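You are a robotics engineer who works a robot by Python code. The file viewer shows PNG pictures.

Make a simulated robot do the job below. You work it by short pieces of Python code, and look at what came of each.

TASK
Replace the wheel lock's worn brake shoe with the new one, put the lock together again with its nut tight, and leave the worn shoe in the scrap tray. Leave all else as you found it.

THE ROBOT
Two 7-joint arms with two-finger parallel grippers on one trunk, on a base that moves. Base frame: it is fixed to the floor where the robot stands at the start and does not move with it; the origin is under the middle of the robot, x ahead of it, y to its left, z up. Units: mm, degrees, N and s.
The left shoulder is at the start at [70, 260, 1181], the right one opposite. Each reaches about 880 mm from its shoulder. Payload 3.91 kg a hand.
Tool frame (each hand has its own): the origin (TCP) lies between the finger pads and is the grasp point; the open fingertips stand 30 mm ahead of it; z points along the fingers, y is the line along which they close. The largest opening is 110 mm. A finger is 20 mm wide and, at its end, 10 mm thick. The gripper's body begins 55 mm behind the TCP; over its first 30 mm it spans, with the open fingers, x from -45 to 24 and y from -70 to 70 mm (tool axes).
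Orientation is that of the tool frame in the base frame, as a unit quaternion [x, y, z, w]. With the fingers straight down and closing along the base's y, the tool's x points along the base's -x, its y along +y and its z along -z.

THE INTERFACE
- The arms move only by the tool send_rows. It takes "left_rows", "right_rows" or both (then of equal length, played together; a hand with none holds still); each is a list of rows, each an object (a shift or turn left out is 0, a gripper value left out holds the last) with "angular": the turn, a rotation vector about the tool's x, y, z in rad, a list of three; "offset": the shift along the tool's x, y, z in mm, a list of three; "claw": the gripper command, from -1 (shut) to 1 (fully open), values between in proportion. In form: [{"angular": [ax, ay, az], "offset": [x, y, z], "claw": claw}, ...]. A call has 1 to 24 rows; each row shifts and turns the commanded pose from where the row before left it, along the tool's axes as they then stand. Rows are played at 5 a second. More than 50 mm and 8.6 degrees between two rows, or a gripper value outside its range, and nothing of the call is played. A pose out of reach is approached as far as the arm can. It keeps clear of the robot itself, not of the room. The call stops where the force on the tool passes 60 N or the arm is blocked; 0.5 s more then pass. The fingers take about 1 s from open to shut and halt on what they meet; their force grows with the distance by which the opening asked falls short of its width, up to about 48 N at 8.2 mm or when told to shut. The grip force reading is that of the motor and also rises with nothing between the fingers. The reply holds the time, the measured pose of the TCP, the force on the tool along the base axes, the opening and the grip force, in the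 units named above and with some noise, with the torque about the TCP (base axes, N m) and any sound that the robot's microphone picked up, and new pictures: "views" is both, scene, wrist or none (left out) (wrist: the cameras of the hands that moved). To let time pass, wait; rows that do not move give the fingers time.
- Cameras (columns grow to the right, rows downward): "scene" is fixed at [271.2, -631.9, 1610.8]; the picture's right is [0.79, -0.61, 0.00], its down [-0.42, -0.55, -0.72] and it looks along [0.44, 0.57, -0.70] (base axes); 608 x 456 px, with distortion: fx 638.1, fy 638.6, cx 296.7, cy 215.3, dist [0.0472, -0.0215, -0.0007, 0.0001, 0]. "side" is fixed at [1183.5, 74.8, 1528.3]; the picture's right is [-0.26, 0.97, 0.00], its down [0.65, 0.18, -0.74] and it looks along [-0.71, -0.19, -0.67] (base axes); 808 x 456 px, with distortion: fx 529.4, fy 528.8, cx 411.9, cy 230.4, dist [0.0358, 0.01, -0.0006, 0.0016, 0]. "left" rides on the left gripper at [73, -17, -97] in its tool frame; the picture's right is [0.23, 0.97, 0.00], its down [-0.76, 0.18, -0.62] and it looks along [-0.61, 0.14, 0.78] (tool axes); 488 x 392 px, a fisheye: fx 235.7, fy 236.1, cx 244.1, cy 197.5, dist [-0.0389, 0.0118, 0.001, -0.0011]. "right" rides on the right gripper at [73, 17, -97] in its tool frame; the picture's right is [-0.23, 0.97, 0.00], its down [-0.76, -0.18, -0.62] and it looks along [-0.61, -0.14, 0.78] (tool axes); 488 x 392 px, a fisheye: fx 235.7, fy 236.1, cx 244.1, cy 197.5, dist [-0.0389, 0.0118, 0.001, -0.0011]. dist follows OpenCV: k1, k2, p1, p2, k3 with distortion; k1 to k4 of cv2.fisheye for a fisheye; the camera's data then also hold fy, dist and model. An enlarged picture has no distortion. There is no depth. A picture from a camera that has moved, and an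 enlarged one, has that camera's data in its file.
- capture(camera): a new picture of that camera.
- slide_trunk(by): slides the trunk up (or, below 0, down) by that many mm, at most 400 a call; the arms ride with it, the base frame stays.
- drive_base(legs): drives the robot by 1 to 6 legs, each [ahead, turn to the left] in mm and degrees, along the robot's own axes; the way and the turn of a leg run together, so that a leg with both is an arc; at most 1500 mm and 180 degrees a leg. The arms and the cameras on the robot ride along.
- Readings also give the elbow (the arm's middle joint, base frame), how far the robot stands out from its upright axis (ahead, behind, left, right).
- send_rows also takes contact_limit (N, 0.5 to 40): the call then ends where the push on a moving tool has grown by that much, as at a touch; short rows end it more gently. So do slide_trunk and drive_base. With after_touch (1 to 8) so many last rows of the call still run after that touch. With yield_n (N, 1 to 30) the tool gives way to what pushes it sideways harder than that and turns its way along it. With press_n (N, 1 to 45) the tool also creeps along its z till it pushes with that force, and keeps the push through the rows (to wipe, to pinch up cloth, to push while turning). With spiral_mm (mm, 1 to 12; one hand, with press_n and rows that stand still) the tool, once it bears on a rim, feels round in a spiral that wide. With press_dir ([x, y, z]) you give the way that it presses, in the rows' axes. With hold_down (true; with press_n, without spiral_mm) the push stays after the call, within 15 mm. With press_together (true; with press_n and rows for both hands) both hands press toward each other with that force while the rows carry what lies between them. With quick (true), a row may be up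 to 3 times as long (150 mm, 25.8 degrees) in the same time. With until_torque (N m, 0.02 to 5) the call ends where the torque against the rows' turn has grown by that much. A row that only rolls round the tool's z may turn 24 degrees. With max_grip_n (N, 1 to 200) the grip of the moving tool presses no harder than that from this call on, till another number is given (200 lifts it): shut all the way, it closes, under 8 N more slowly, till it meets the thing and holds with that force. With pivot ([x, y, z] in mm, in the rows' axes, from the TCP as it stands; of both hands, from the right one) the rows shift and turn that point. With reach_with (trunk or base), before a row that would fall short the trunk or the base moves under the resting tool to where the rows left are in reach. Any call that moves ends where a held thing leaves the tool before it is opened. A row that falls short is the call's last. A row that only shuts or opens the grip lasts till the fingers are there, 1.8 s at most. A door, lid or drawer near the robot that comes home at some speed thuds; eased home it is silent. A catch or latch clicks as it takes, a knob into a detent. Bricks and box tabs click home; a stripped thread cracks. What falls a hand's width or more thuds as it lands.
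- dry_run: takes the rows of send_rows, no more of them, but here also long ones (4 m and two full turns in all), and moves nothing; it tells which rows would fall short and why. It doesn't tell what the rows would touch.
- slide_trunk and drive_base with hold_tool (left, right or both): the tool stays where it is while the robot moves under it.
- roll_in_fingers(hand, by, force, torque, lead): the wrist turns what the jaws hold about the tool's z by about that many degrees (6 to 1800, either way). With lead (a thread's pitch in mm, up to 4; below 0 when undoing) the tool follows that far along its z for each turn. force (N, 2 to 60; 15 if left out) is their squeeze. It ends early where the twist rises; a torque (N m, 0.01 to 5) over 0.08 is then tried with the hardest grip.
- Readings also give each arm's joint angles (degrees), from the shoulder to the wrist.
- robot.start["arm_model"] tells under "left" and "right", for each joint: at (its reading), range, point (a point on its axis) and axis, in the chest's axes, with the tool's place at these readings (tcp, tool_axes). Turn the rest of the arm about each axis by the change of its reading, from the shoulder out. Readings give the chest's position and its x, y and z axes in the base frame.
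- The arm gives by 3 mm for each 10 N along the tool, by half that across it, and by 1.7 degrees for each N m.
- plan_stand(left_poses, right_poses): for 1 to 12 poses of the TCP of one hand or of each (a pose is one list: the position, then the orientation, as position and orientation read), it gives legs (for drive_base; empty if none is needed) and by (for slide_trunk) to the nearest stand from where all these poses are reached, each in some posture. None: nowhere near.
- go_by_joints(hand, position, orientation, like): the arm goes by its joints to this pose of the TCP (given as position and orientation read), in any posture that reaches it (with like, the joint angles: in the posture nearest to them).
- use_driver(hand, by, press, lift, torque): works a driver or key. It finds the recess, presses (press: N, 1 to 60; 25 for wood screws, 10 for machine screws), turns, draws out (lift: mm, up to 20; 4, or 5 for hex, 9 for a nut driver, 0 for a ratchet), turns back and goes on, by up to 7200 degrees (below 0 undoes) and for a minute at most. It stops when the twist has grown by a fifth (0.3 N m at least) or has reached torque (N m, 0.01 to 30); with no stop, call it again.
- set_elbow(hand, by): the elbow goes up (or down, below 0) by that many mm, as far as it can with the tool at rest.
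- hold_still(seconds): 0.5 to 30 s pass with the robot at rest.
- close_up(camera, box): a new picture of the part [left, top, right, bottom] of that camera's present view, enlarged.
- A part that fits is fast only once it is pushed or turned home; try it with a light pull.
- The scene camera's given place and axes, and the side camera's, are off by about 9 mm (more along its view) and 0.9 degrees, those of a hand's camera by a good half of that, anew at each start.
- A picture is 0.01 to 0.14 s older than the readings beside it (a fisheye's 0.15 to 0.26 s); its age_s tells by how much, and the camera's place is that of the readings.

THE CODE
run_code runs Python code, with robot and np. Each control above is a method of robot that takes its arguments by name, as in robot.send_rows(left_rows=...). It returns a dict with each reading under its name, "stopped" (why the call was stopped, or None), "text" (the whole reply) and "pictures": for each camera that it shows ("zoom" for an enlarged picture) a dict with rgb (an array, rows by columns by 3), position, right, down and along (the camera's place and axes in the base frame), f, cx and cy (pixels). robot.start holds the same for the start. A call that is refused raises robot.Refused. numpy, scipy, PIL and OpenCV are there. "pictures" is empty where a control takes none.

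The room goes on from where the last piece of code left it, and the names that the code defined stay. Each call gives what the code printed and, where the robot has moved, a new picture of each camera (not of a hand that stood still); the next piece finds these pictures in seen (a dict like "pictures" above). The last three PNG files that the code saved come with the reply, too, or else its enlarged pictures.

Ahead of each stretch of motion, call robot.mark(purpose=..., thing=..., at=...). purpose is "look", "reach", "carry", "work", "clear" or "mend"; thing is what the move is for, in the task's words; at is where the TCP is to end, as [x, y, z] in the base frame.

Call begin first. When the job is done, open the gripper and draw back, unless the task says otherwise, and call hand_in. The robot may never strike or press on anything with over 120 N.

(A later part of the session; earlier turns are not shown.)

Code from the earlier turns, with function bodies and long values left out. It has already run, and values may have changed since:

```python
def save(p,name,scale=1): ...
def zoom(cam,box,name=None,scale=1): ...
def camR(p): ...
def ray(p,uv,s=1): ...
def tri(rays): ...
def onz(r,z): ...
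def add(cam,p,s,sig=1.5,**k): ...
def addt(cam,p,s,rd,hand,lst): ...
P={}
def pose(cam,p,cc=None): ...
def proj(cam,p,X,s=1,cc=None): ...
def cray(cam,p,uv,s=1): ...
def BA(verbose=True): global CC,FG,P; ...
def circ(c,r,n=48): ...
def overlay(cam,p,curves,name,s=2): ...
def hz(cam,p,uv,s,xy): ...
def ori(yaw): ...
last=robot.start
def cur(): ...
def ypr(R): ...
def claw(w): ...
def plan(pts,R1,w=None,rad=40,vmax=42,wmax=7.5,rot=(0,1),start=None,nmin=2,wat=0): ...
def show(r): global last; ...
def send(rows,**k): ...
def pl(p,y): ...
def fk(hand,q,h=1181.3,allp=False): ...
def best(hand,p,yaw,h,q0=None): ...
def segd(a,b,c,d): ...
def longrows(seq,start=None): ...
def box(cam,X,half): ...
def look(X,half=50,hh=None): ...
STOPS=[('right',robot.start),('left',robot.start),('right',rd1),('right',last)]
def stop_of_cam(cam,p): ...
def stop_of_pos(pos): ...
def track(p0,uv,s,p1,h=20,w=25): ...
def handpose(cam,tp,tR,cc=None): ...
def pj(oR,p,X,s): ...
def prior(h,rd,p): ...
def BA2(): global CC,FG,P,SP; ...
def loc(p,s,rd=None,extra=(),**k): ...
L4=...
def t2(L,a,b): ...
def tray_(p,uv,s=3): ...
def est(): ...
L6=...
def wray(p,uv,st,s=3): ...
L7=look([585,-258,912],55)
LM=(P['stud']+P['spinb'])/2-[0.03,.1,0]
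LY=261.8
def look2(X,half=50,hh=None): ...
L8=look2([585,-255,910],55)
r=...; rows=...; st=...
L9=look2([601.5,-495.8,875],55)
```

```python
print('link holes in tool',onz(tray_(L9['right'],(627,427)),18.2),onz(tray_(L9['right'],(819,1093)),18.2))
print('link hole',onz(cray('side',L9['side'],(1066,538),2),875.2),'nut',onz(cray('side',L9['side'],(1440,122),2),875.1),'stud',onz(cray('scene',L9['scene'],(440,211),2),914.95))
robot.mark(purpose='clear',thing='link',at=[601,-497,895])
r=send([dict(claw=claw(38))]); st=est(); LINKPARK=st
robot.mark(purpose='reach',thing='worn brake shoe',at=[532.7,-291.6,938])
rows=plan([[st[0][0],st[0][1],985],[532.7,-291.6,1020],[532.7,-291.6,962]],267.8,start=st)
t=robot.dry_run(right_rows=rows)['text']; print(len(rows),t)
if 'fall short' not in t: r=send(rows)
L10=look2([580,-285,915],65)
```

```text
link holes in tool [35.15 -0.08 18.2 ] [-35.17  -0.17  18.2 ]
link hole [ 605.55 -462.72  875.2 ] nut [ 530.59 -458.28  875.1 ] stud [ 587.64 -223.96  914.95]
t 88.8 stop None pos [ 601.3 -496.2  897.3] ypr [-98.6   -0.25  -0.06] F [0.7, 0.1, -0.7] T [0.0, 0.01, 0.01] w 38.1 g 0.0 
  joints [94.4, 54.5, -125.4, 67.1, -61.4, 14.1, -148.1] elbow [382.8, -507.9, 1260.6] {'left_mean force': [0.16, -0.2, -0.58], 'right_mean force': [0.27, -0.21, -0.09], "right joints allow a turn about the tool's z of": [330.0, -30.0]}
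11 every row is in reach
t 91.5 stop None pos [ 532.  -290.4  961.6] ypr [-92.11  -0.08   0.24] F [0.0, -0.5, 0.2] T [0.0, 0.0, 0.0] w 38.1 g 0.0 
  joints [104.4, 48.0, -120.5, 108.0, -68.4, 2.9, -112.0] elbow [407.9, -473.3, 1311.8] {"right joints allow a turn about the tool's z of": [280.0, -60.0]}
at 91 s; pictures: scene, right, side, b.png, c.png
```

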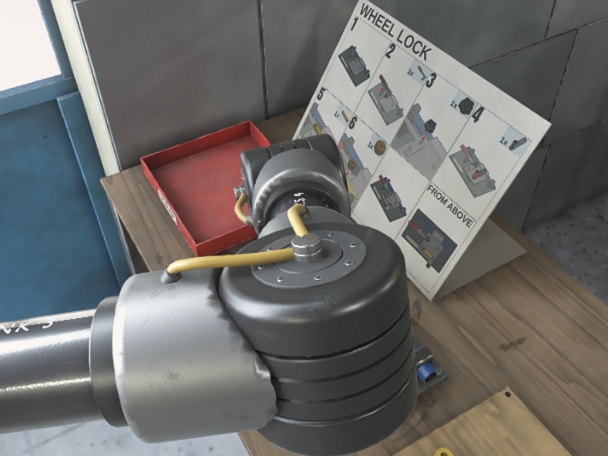

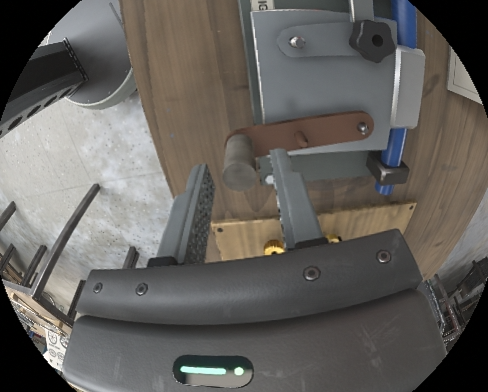

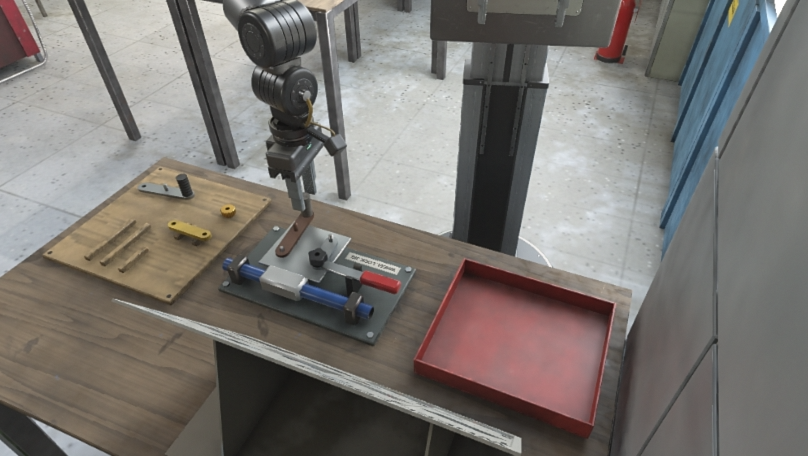

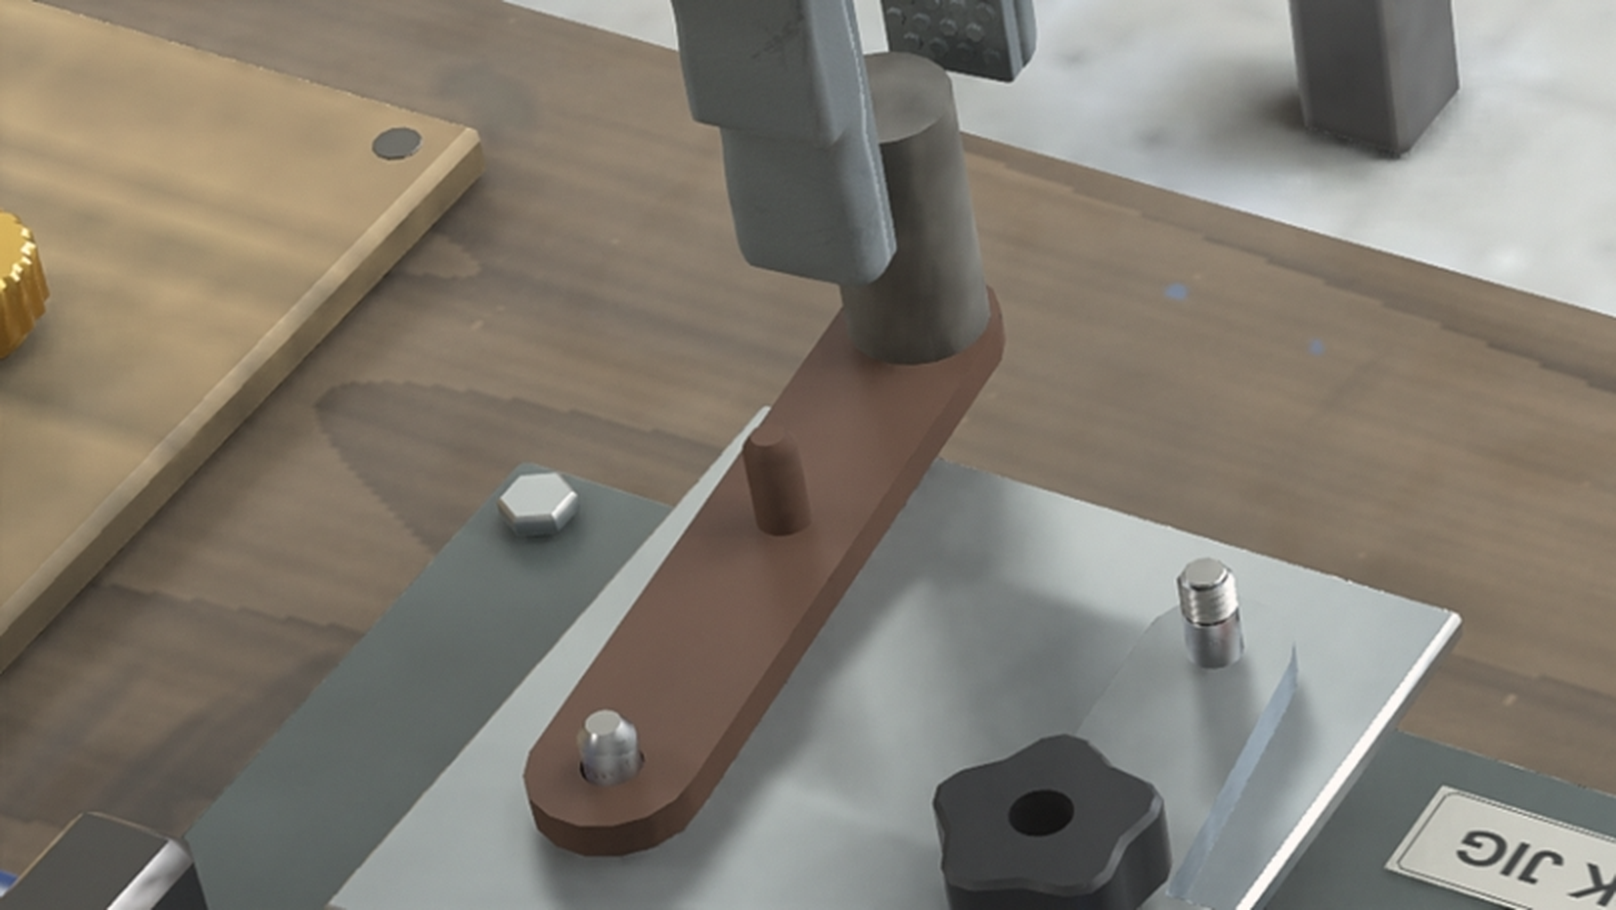

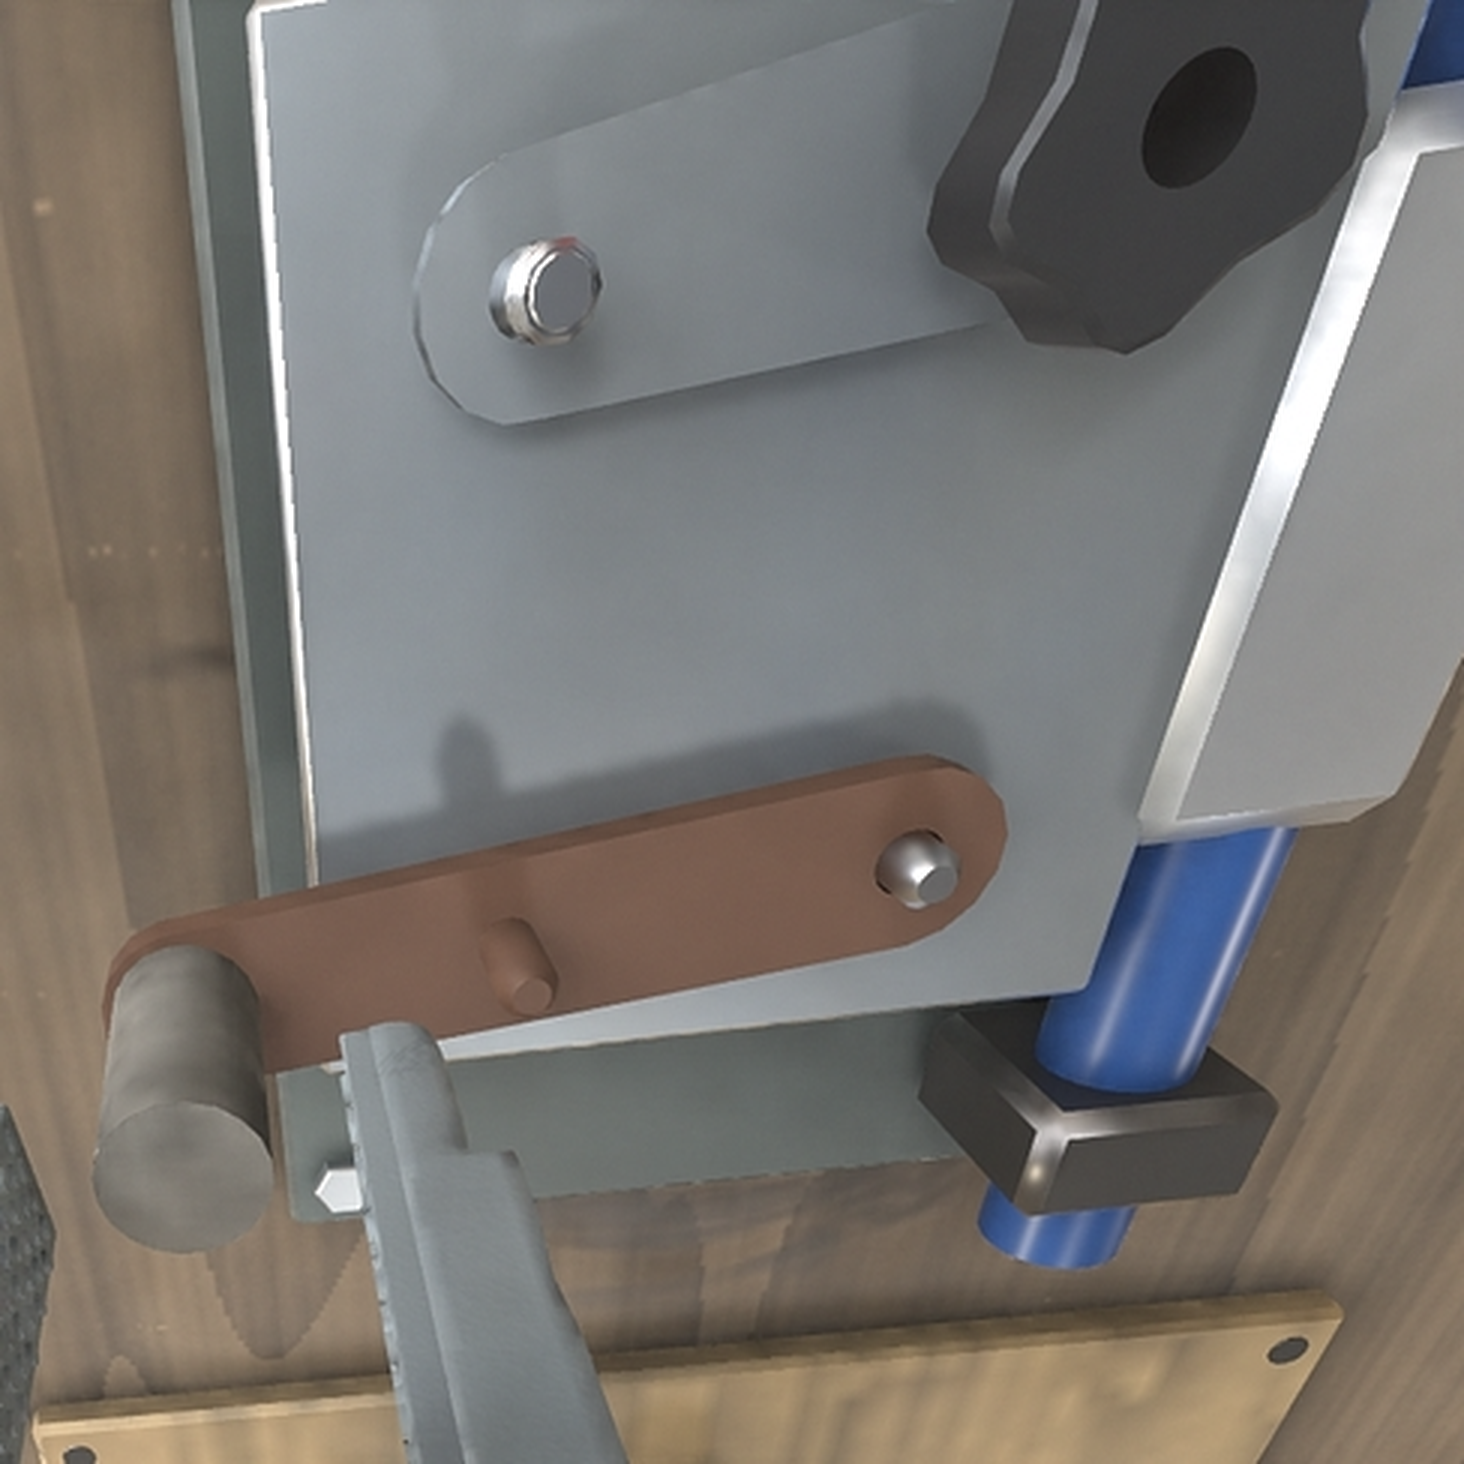

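```python
st=loc(L10['right'],3,stud=(563,287),piv=(937,884),knob=(1199,119),bsFL=(1287,1350),extra=[('side',L10['side'],1,-1,(1012,83))])
rb=onz(wray(L10['right'],(184,1180),st),942.25); print(rb,onz(wray(L10['right'],(533,995),st),916),onz(cray('side',L10['side'],(765,434),2),916))
print('stud',tri([cray('side',L10['side'],(1206,571),2),cray('scene',L9['scene'],(440,211),2)]))
assert np.linalg.norm(rb-P['rub'])<2
r=send(plan([[rb[0],rb[1],938]],267.8,start=st,vmax=9)+[dict(claw=-1)])
if r['stopped'] is None and np.linalg.norm(r['right_wrist_force'])<6:
    robot.mark(purpose='carry',thing='worn brake shoe',at=[620,55,897])
    r=send([dict(offset=[0,0,-d]) for d in (2,3,4,5,5,5)],contact_limit=10)
L11=look2([580,-285,925],65)
```

```text
loc [ 533.43 -291.4   962.78] [-92.22  -0.07   0.32] res [ 2.1  -0.82  0.64  0.68 -0.42 -1.42 -0.22  2.05  0.61  0.22  1.08 -0.56 -0.84 -0.39 -2.66 -0.92]
[ 532.94 -290.97  942.25] [ 578.01 -292.73  916.  ] [ 577.64 -293.62  916.  ]
stud (array([ 587.52, -223.87,  915.03]), [np.float64(0.15061631037015819), np.float64(0.15061631037024611)])
t 93.2 stop None pos [ 531.4 -292.   937.1] ypr [-92.11   0.4   -0.25] F [-0.4, -0.4, 0.4] T [0.0, -0.03, -0.03] w 19.6 g 47.8 
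  joints [101.0, 47.7, -120.8, 106.3, -66.1, 1.2, -113.3] elbow [411.3, -470.8, 1298.6] {"right joints allow a turn about the tool's z of": [290.0, -60.0]}
t 94.8 stop None pos [ 532.3 -293.5  961.2] ypr [-92.11   0.4   -0.25] F [0.5, 1.0, -1.1] T [0.0, 0.03, 0.01] w 19.3 g 48.1 
  joints [103.8, 48.2, -119.8, 107.5, -68.7, 3.4, -112.6] elbow [405.7, -473.3, 1313.1] {"right joints allow a turn about the tool's z of": [280.0, -60.0]}
at 95 s; pictures: scene, right, side, b.png, c.png
```

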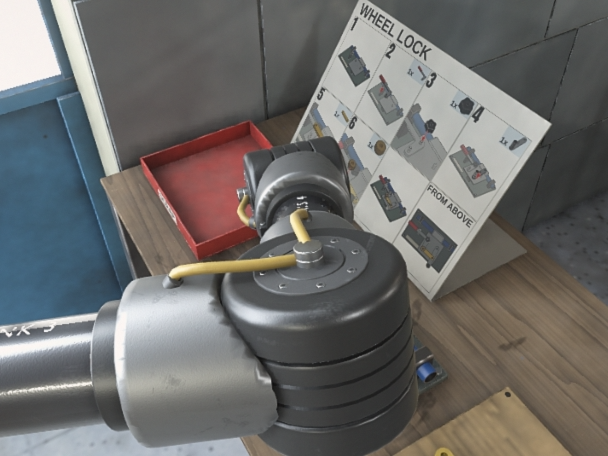

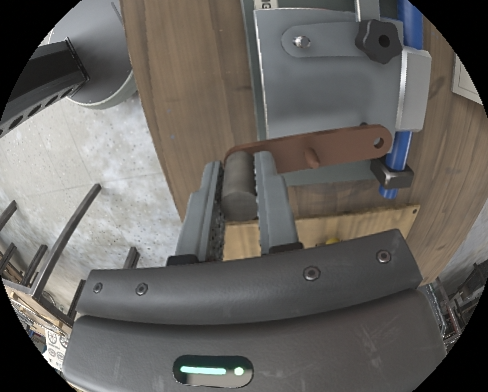

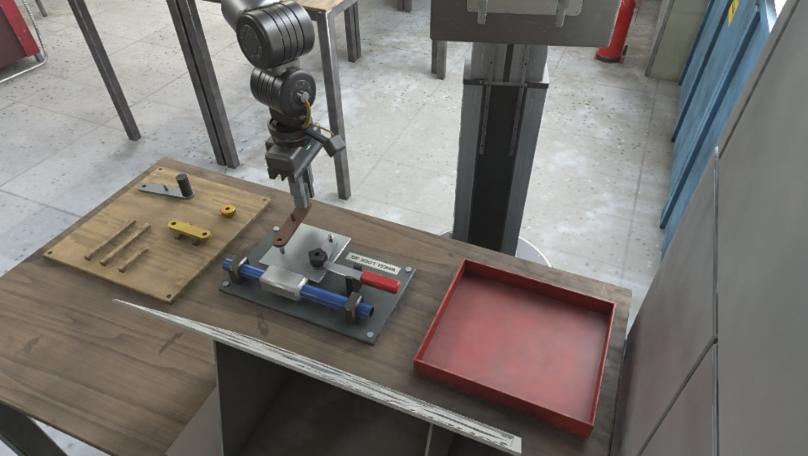

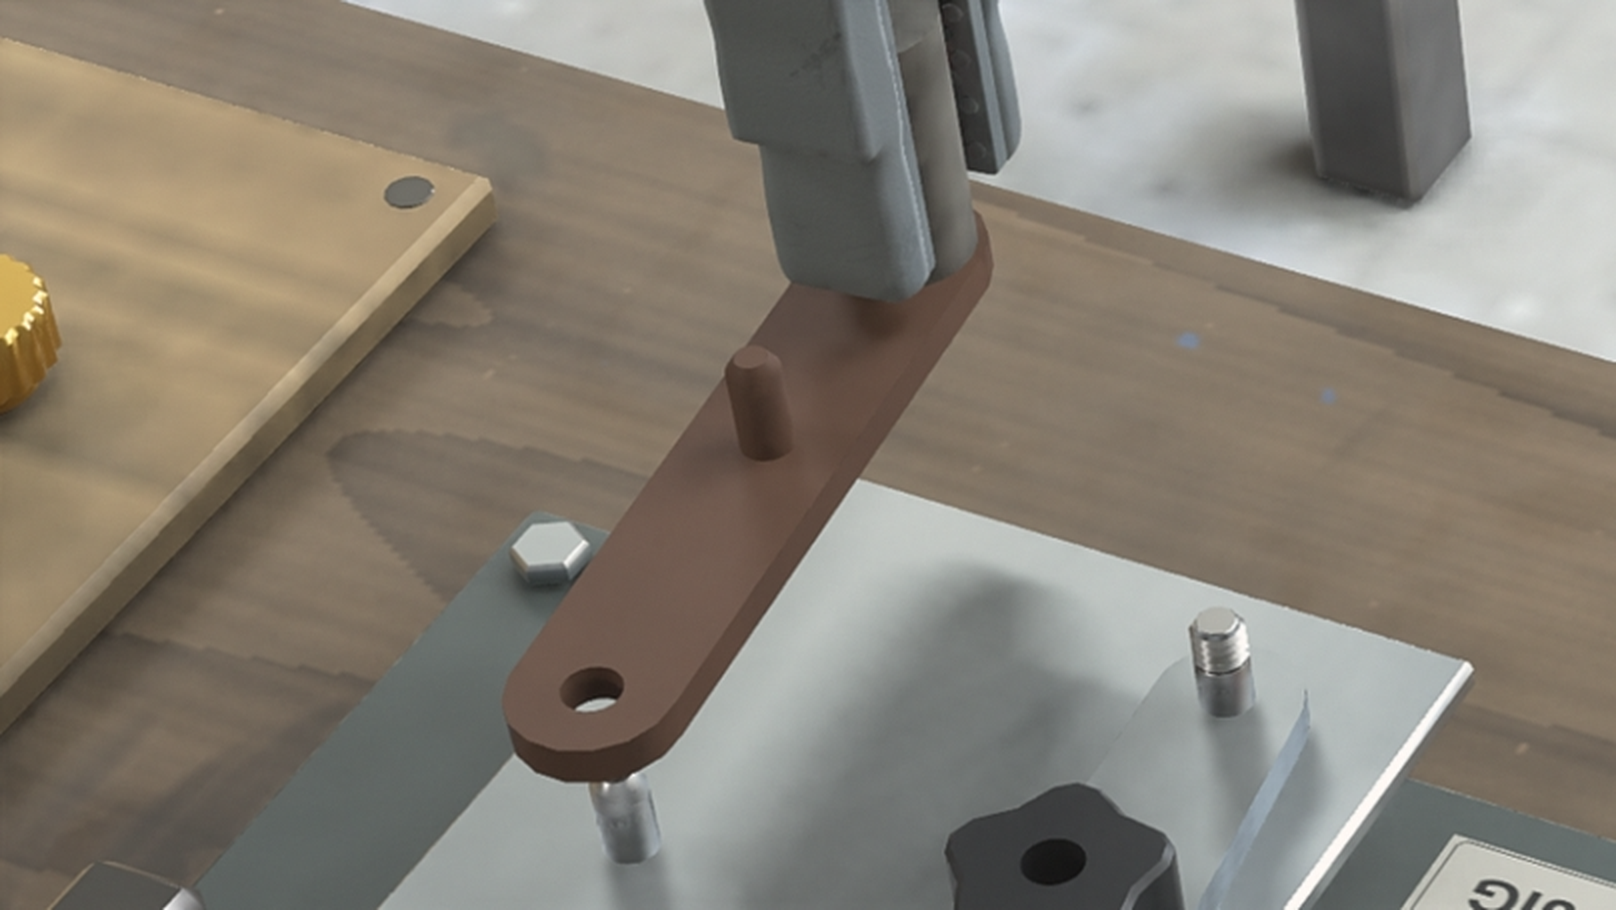

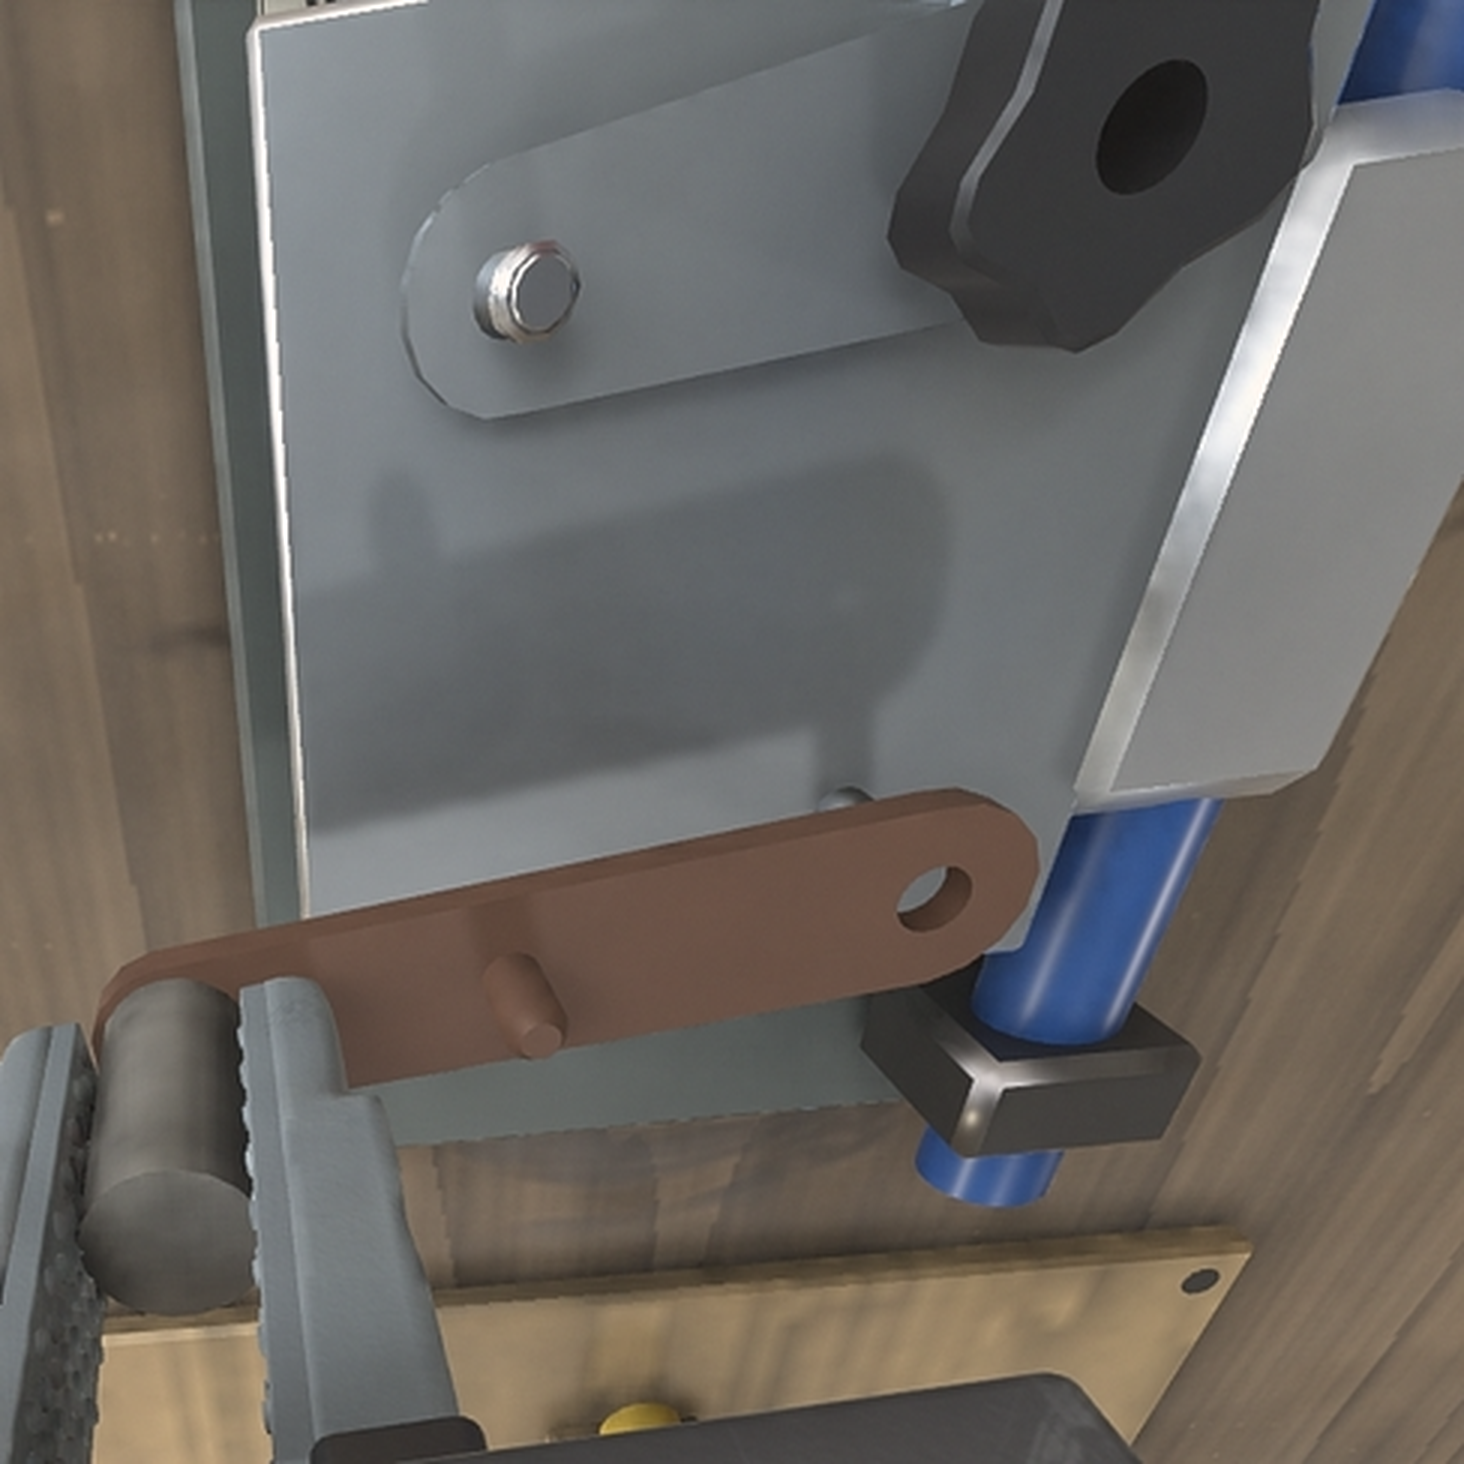

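```python
st=est()
rows=plan([[st[0][0],st[0][1],1005],[615,50,985],[615,50,904]],270,start=st)
t=robot.dry_run(right_rows=rows+[dict(offset=[0,0,12])])['text']; print(len(rows),t)
if 'fall short' not in t:
    r=send(rows)
    if r['stopped'] is None: r=send([dict(offset=[0,0,1.5])]*8,contact_limit=3)
L12=look2([655,50,875],80); zoom('scene',box('scene',[655,50,875],90),'a.png',2)
```

```text
14 every row is in reach
t 98.0 stop None pos [614.1  49.9 903.4] ypr [-90.16  -0.08  -0.24] F [0.7, -0.9, -1.2] T [-0.01, 0.0, 0.02] w 19.3 g 48.2 
  joints [90.7, -8.4, -122.3, 50.2, -64.6, 20.7, -108.9] elbow [456.9, -115.6, 1249.9] {"right joints allow a turn about the tool's z of": [300.0, -80.0]}
t 100.2 stop stopped in row 8 (right hand): the force on the tool changed by as much as was asked; the commanded pose now lies on the row's line, as far along as the tool got pos [615.2  50.3 895.8] ypr [-90.16  -0.08  -0.08] F [-0.2, -0.2, 0.1] T [-0.01, 0.01, -0.02] w 19.3 g 47.9 
  joints [89.8, -8.6, -122.8, 49.4, -64.0, 20.5, -109.1] elbow [458.9, -116.1, 1242.8] {"right joints allow a turn about the tool's z of": [300.0, -80.0], 'stopped in row 8 (right hand)': "the force on the tool changed by as much as was asked; the commanded pose now lies on the row's line, as far along as the tool got"}
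at 100 s; pictures: scene, right, side, b.png, c.png, a.png
```

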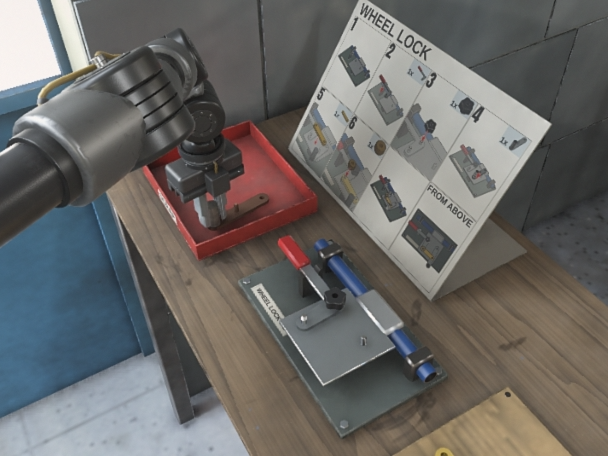

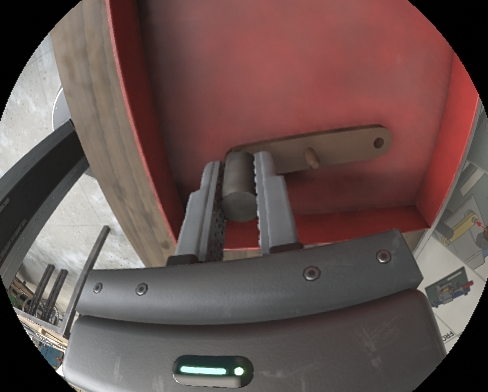

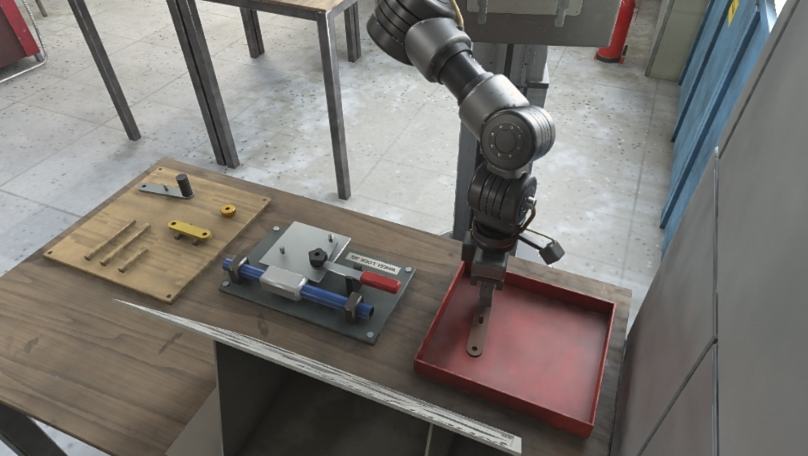

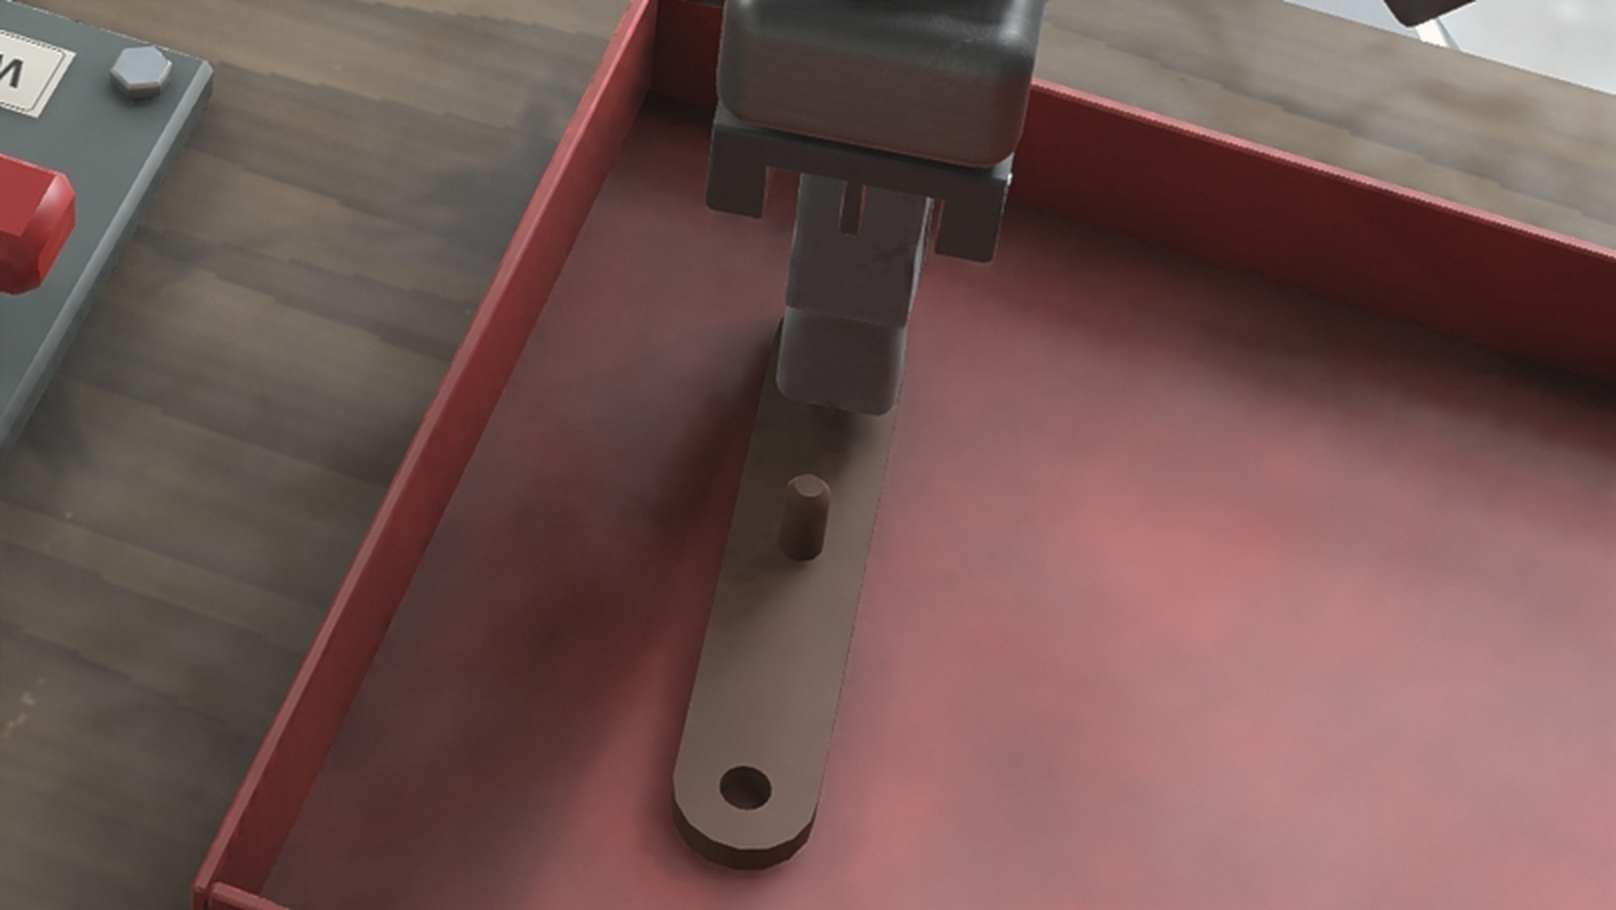

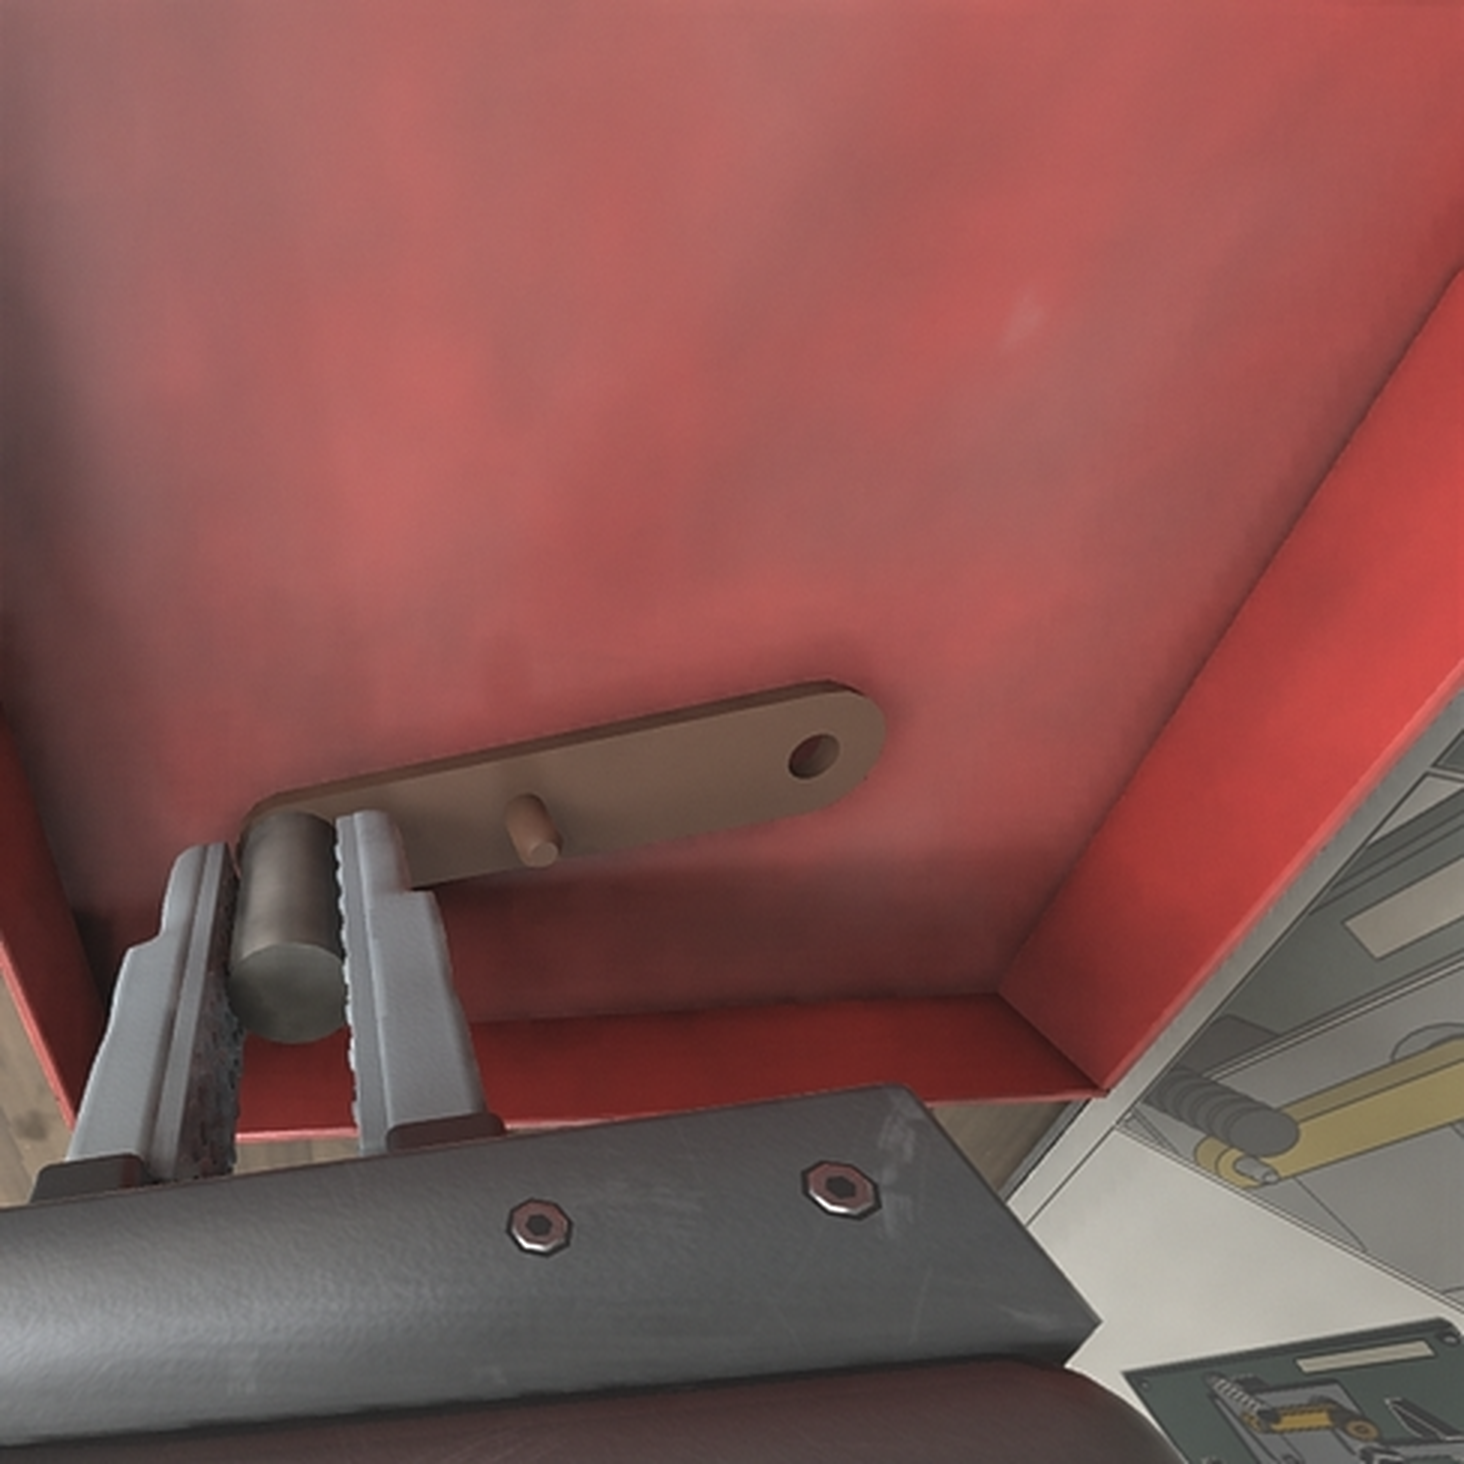

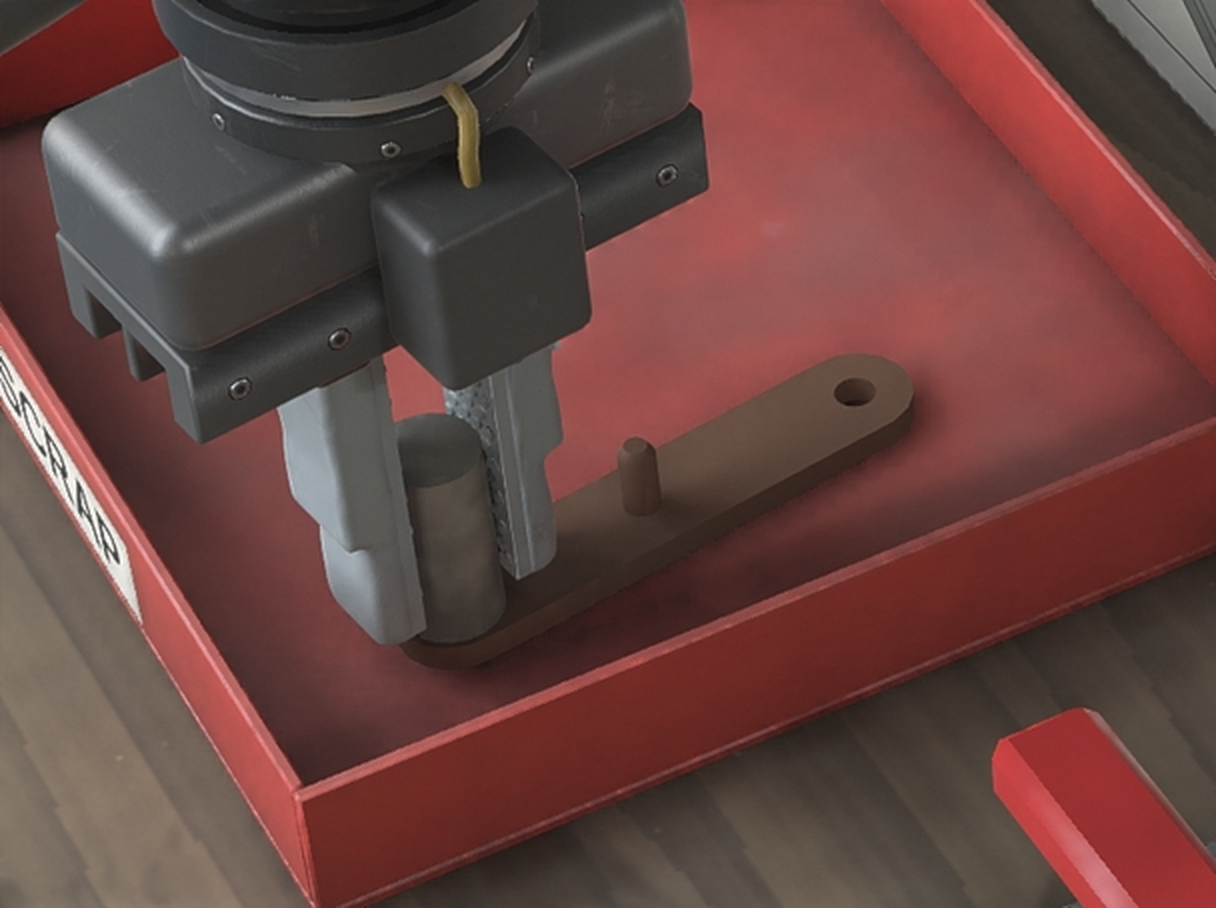

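```python
LB=dict(scene=zoom('scene',box('scene',[608,-260,905],55)),side=zoom('side',box('side',[608,-260,905],45)))
robot.mark(purpose='clear',thing='worn brake shoe',at=[615,50,896])
r=send([dict(claw=claw(38))]); st=est()
robot.mark(purpose='reach',thing='new brake shoe',at=[499.3,-565.1,903])
rows=plan([[st[0][0],st[0][1],995],[499.3,-565.1,985],[499.3,-565.1,942]],180.4,start=st,rot=(.12,.9))
t=robot.dry_run(right_rows=rows)['text']; print(len(rows),t)
if 'fall short' not in t: r=send(rows)
L13=look2([500,-608,885],65)
save(LB['scene'],'a.png',2)
```

```text
t 100.7 stop None pos [615.4  50.3 895.6] ypr [-90.16  -0.08  -0.08] F [0.5, -0.4, 1.0] T [-0.01, 0.02, -0.03] w 37.5 g 0.0 
  joints [89.8, -8.6, -122.8, 49.3, -63.9, 20.5, -109.1] elbow [460.2, -113.3, 1242.1] {'left_mean force': [-0.09, -0.28, 0.43], 'right_mean force': [-0.03, -0.1, 0.0], "right joints allow a turn about the tool's z of": [300.0, -80.0]}
21 every row is in reach
t 105.4 stop None pos [ 500.2 -567.8  942.5] ypr [-179.31    0.11    0.12] F [0.0, -0.2, 0.3] T [-0.01, 0.02, -0.01] w 37.5 g 0.1 
  joints [103.7, 75.5, -120.5, 84.3, -73.0, 5.0, -74.2] elbow [273.2, -585.9, 1271.0] {"right joints allow a turn about the tool's z of": [250.0, -100.0]}
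at 105 s; pictures: scene, right, side, b.png, c.png, a.png
```

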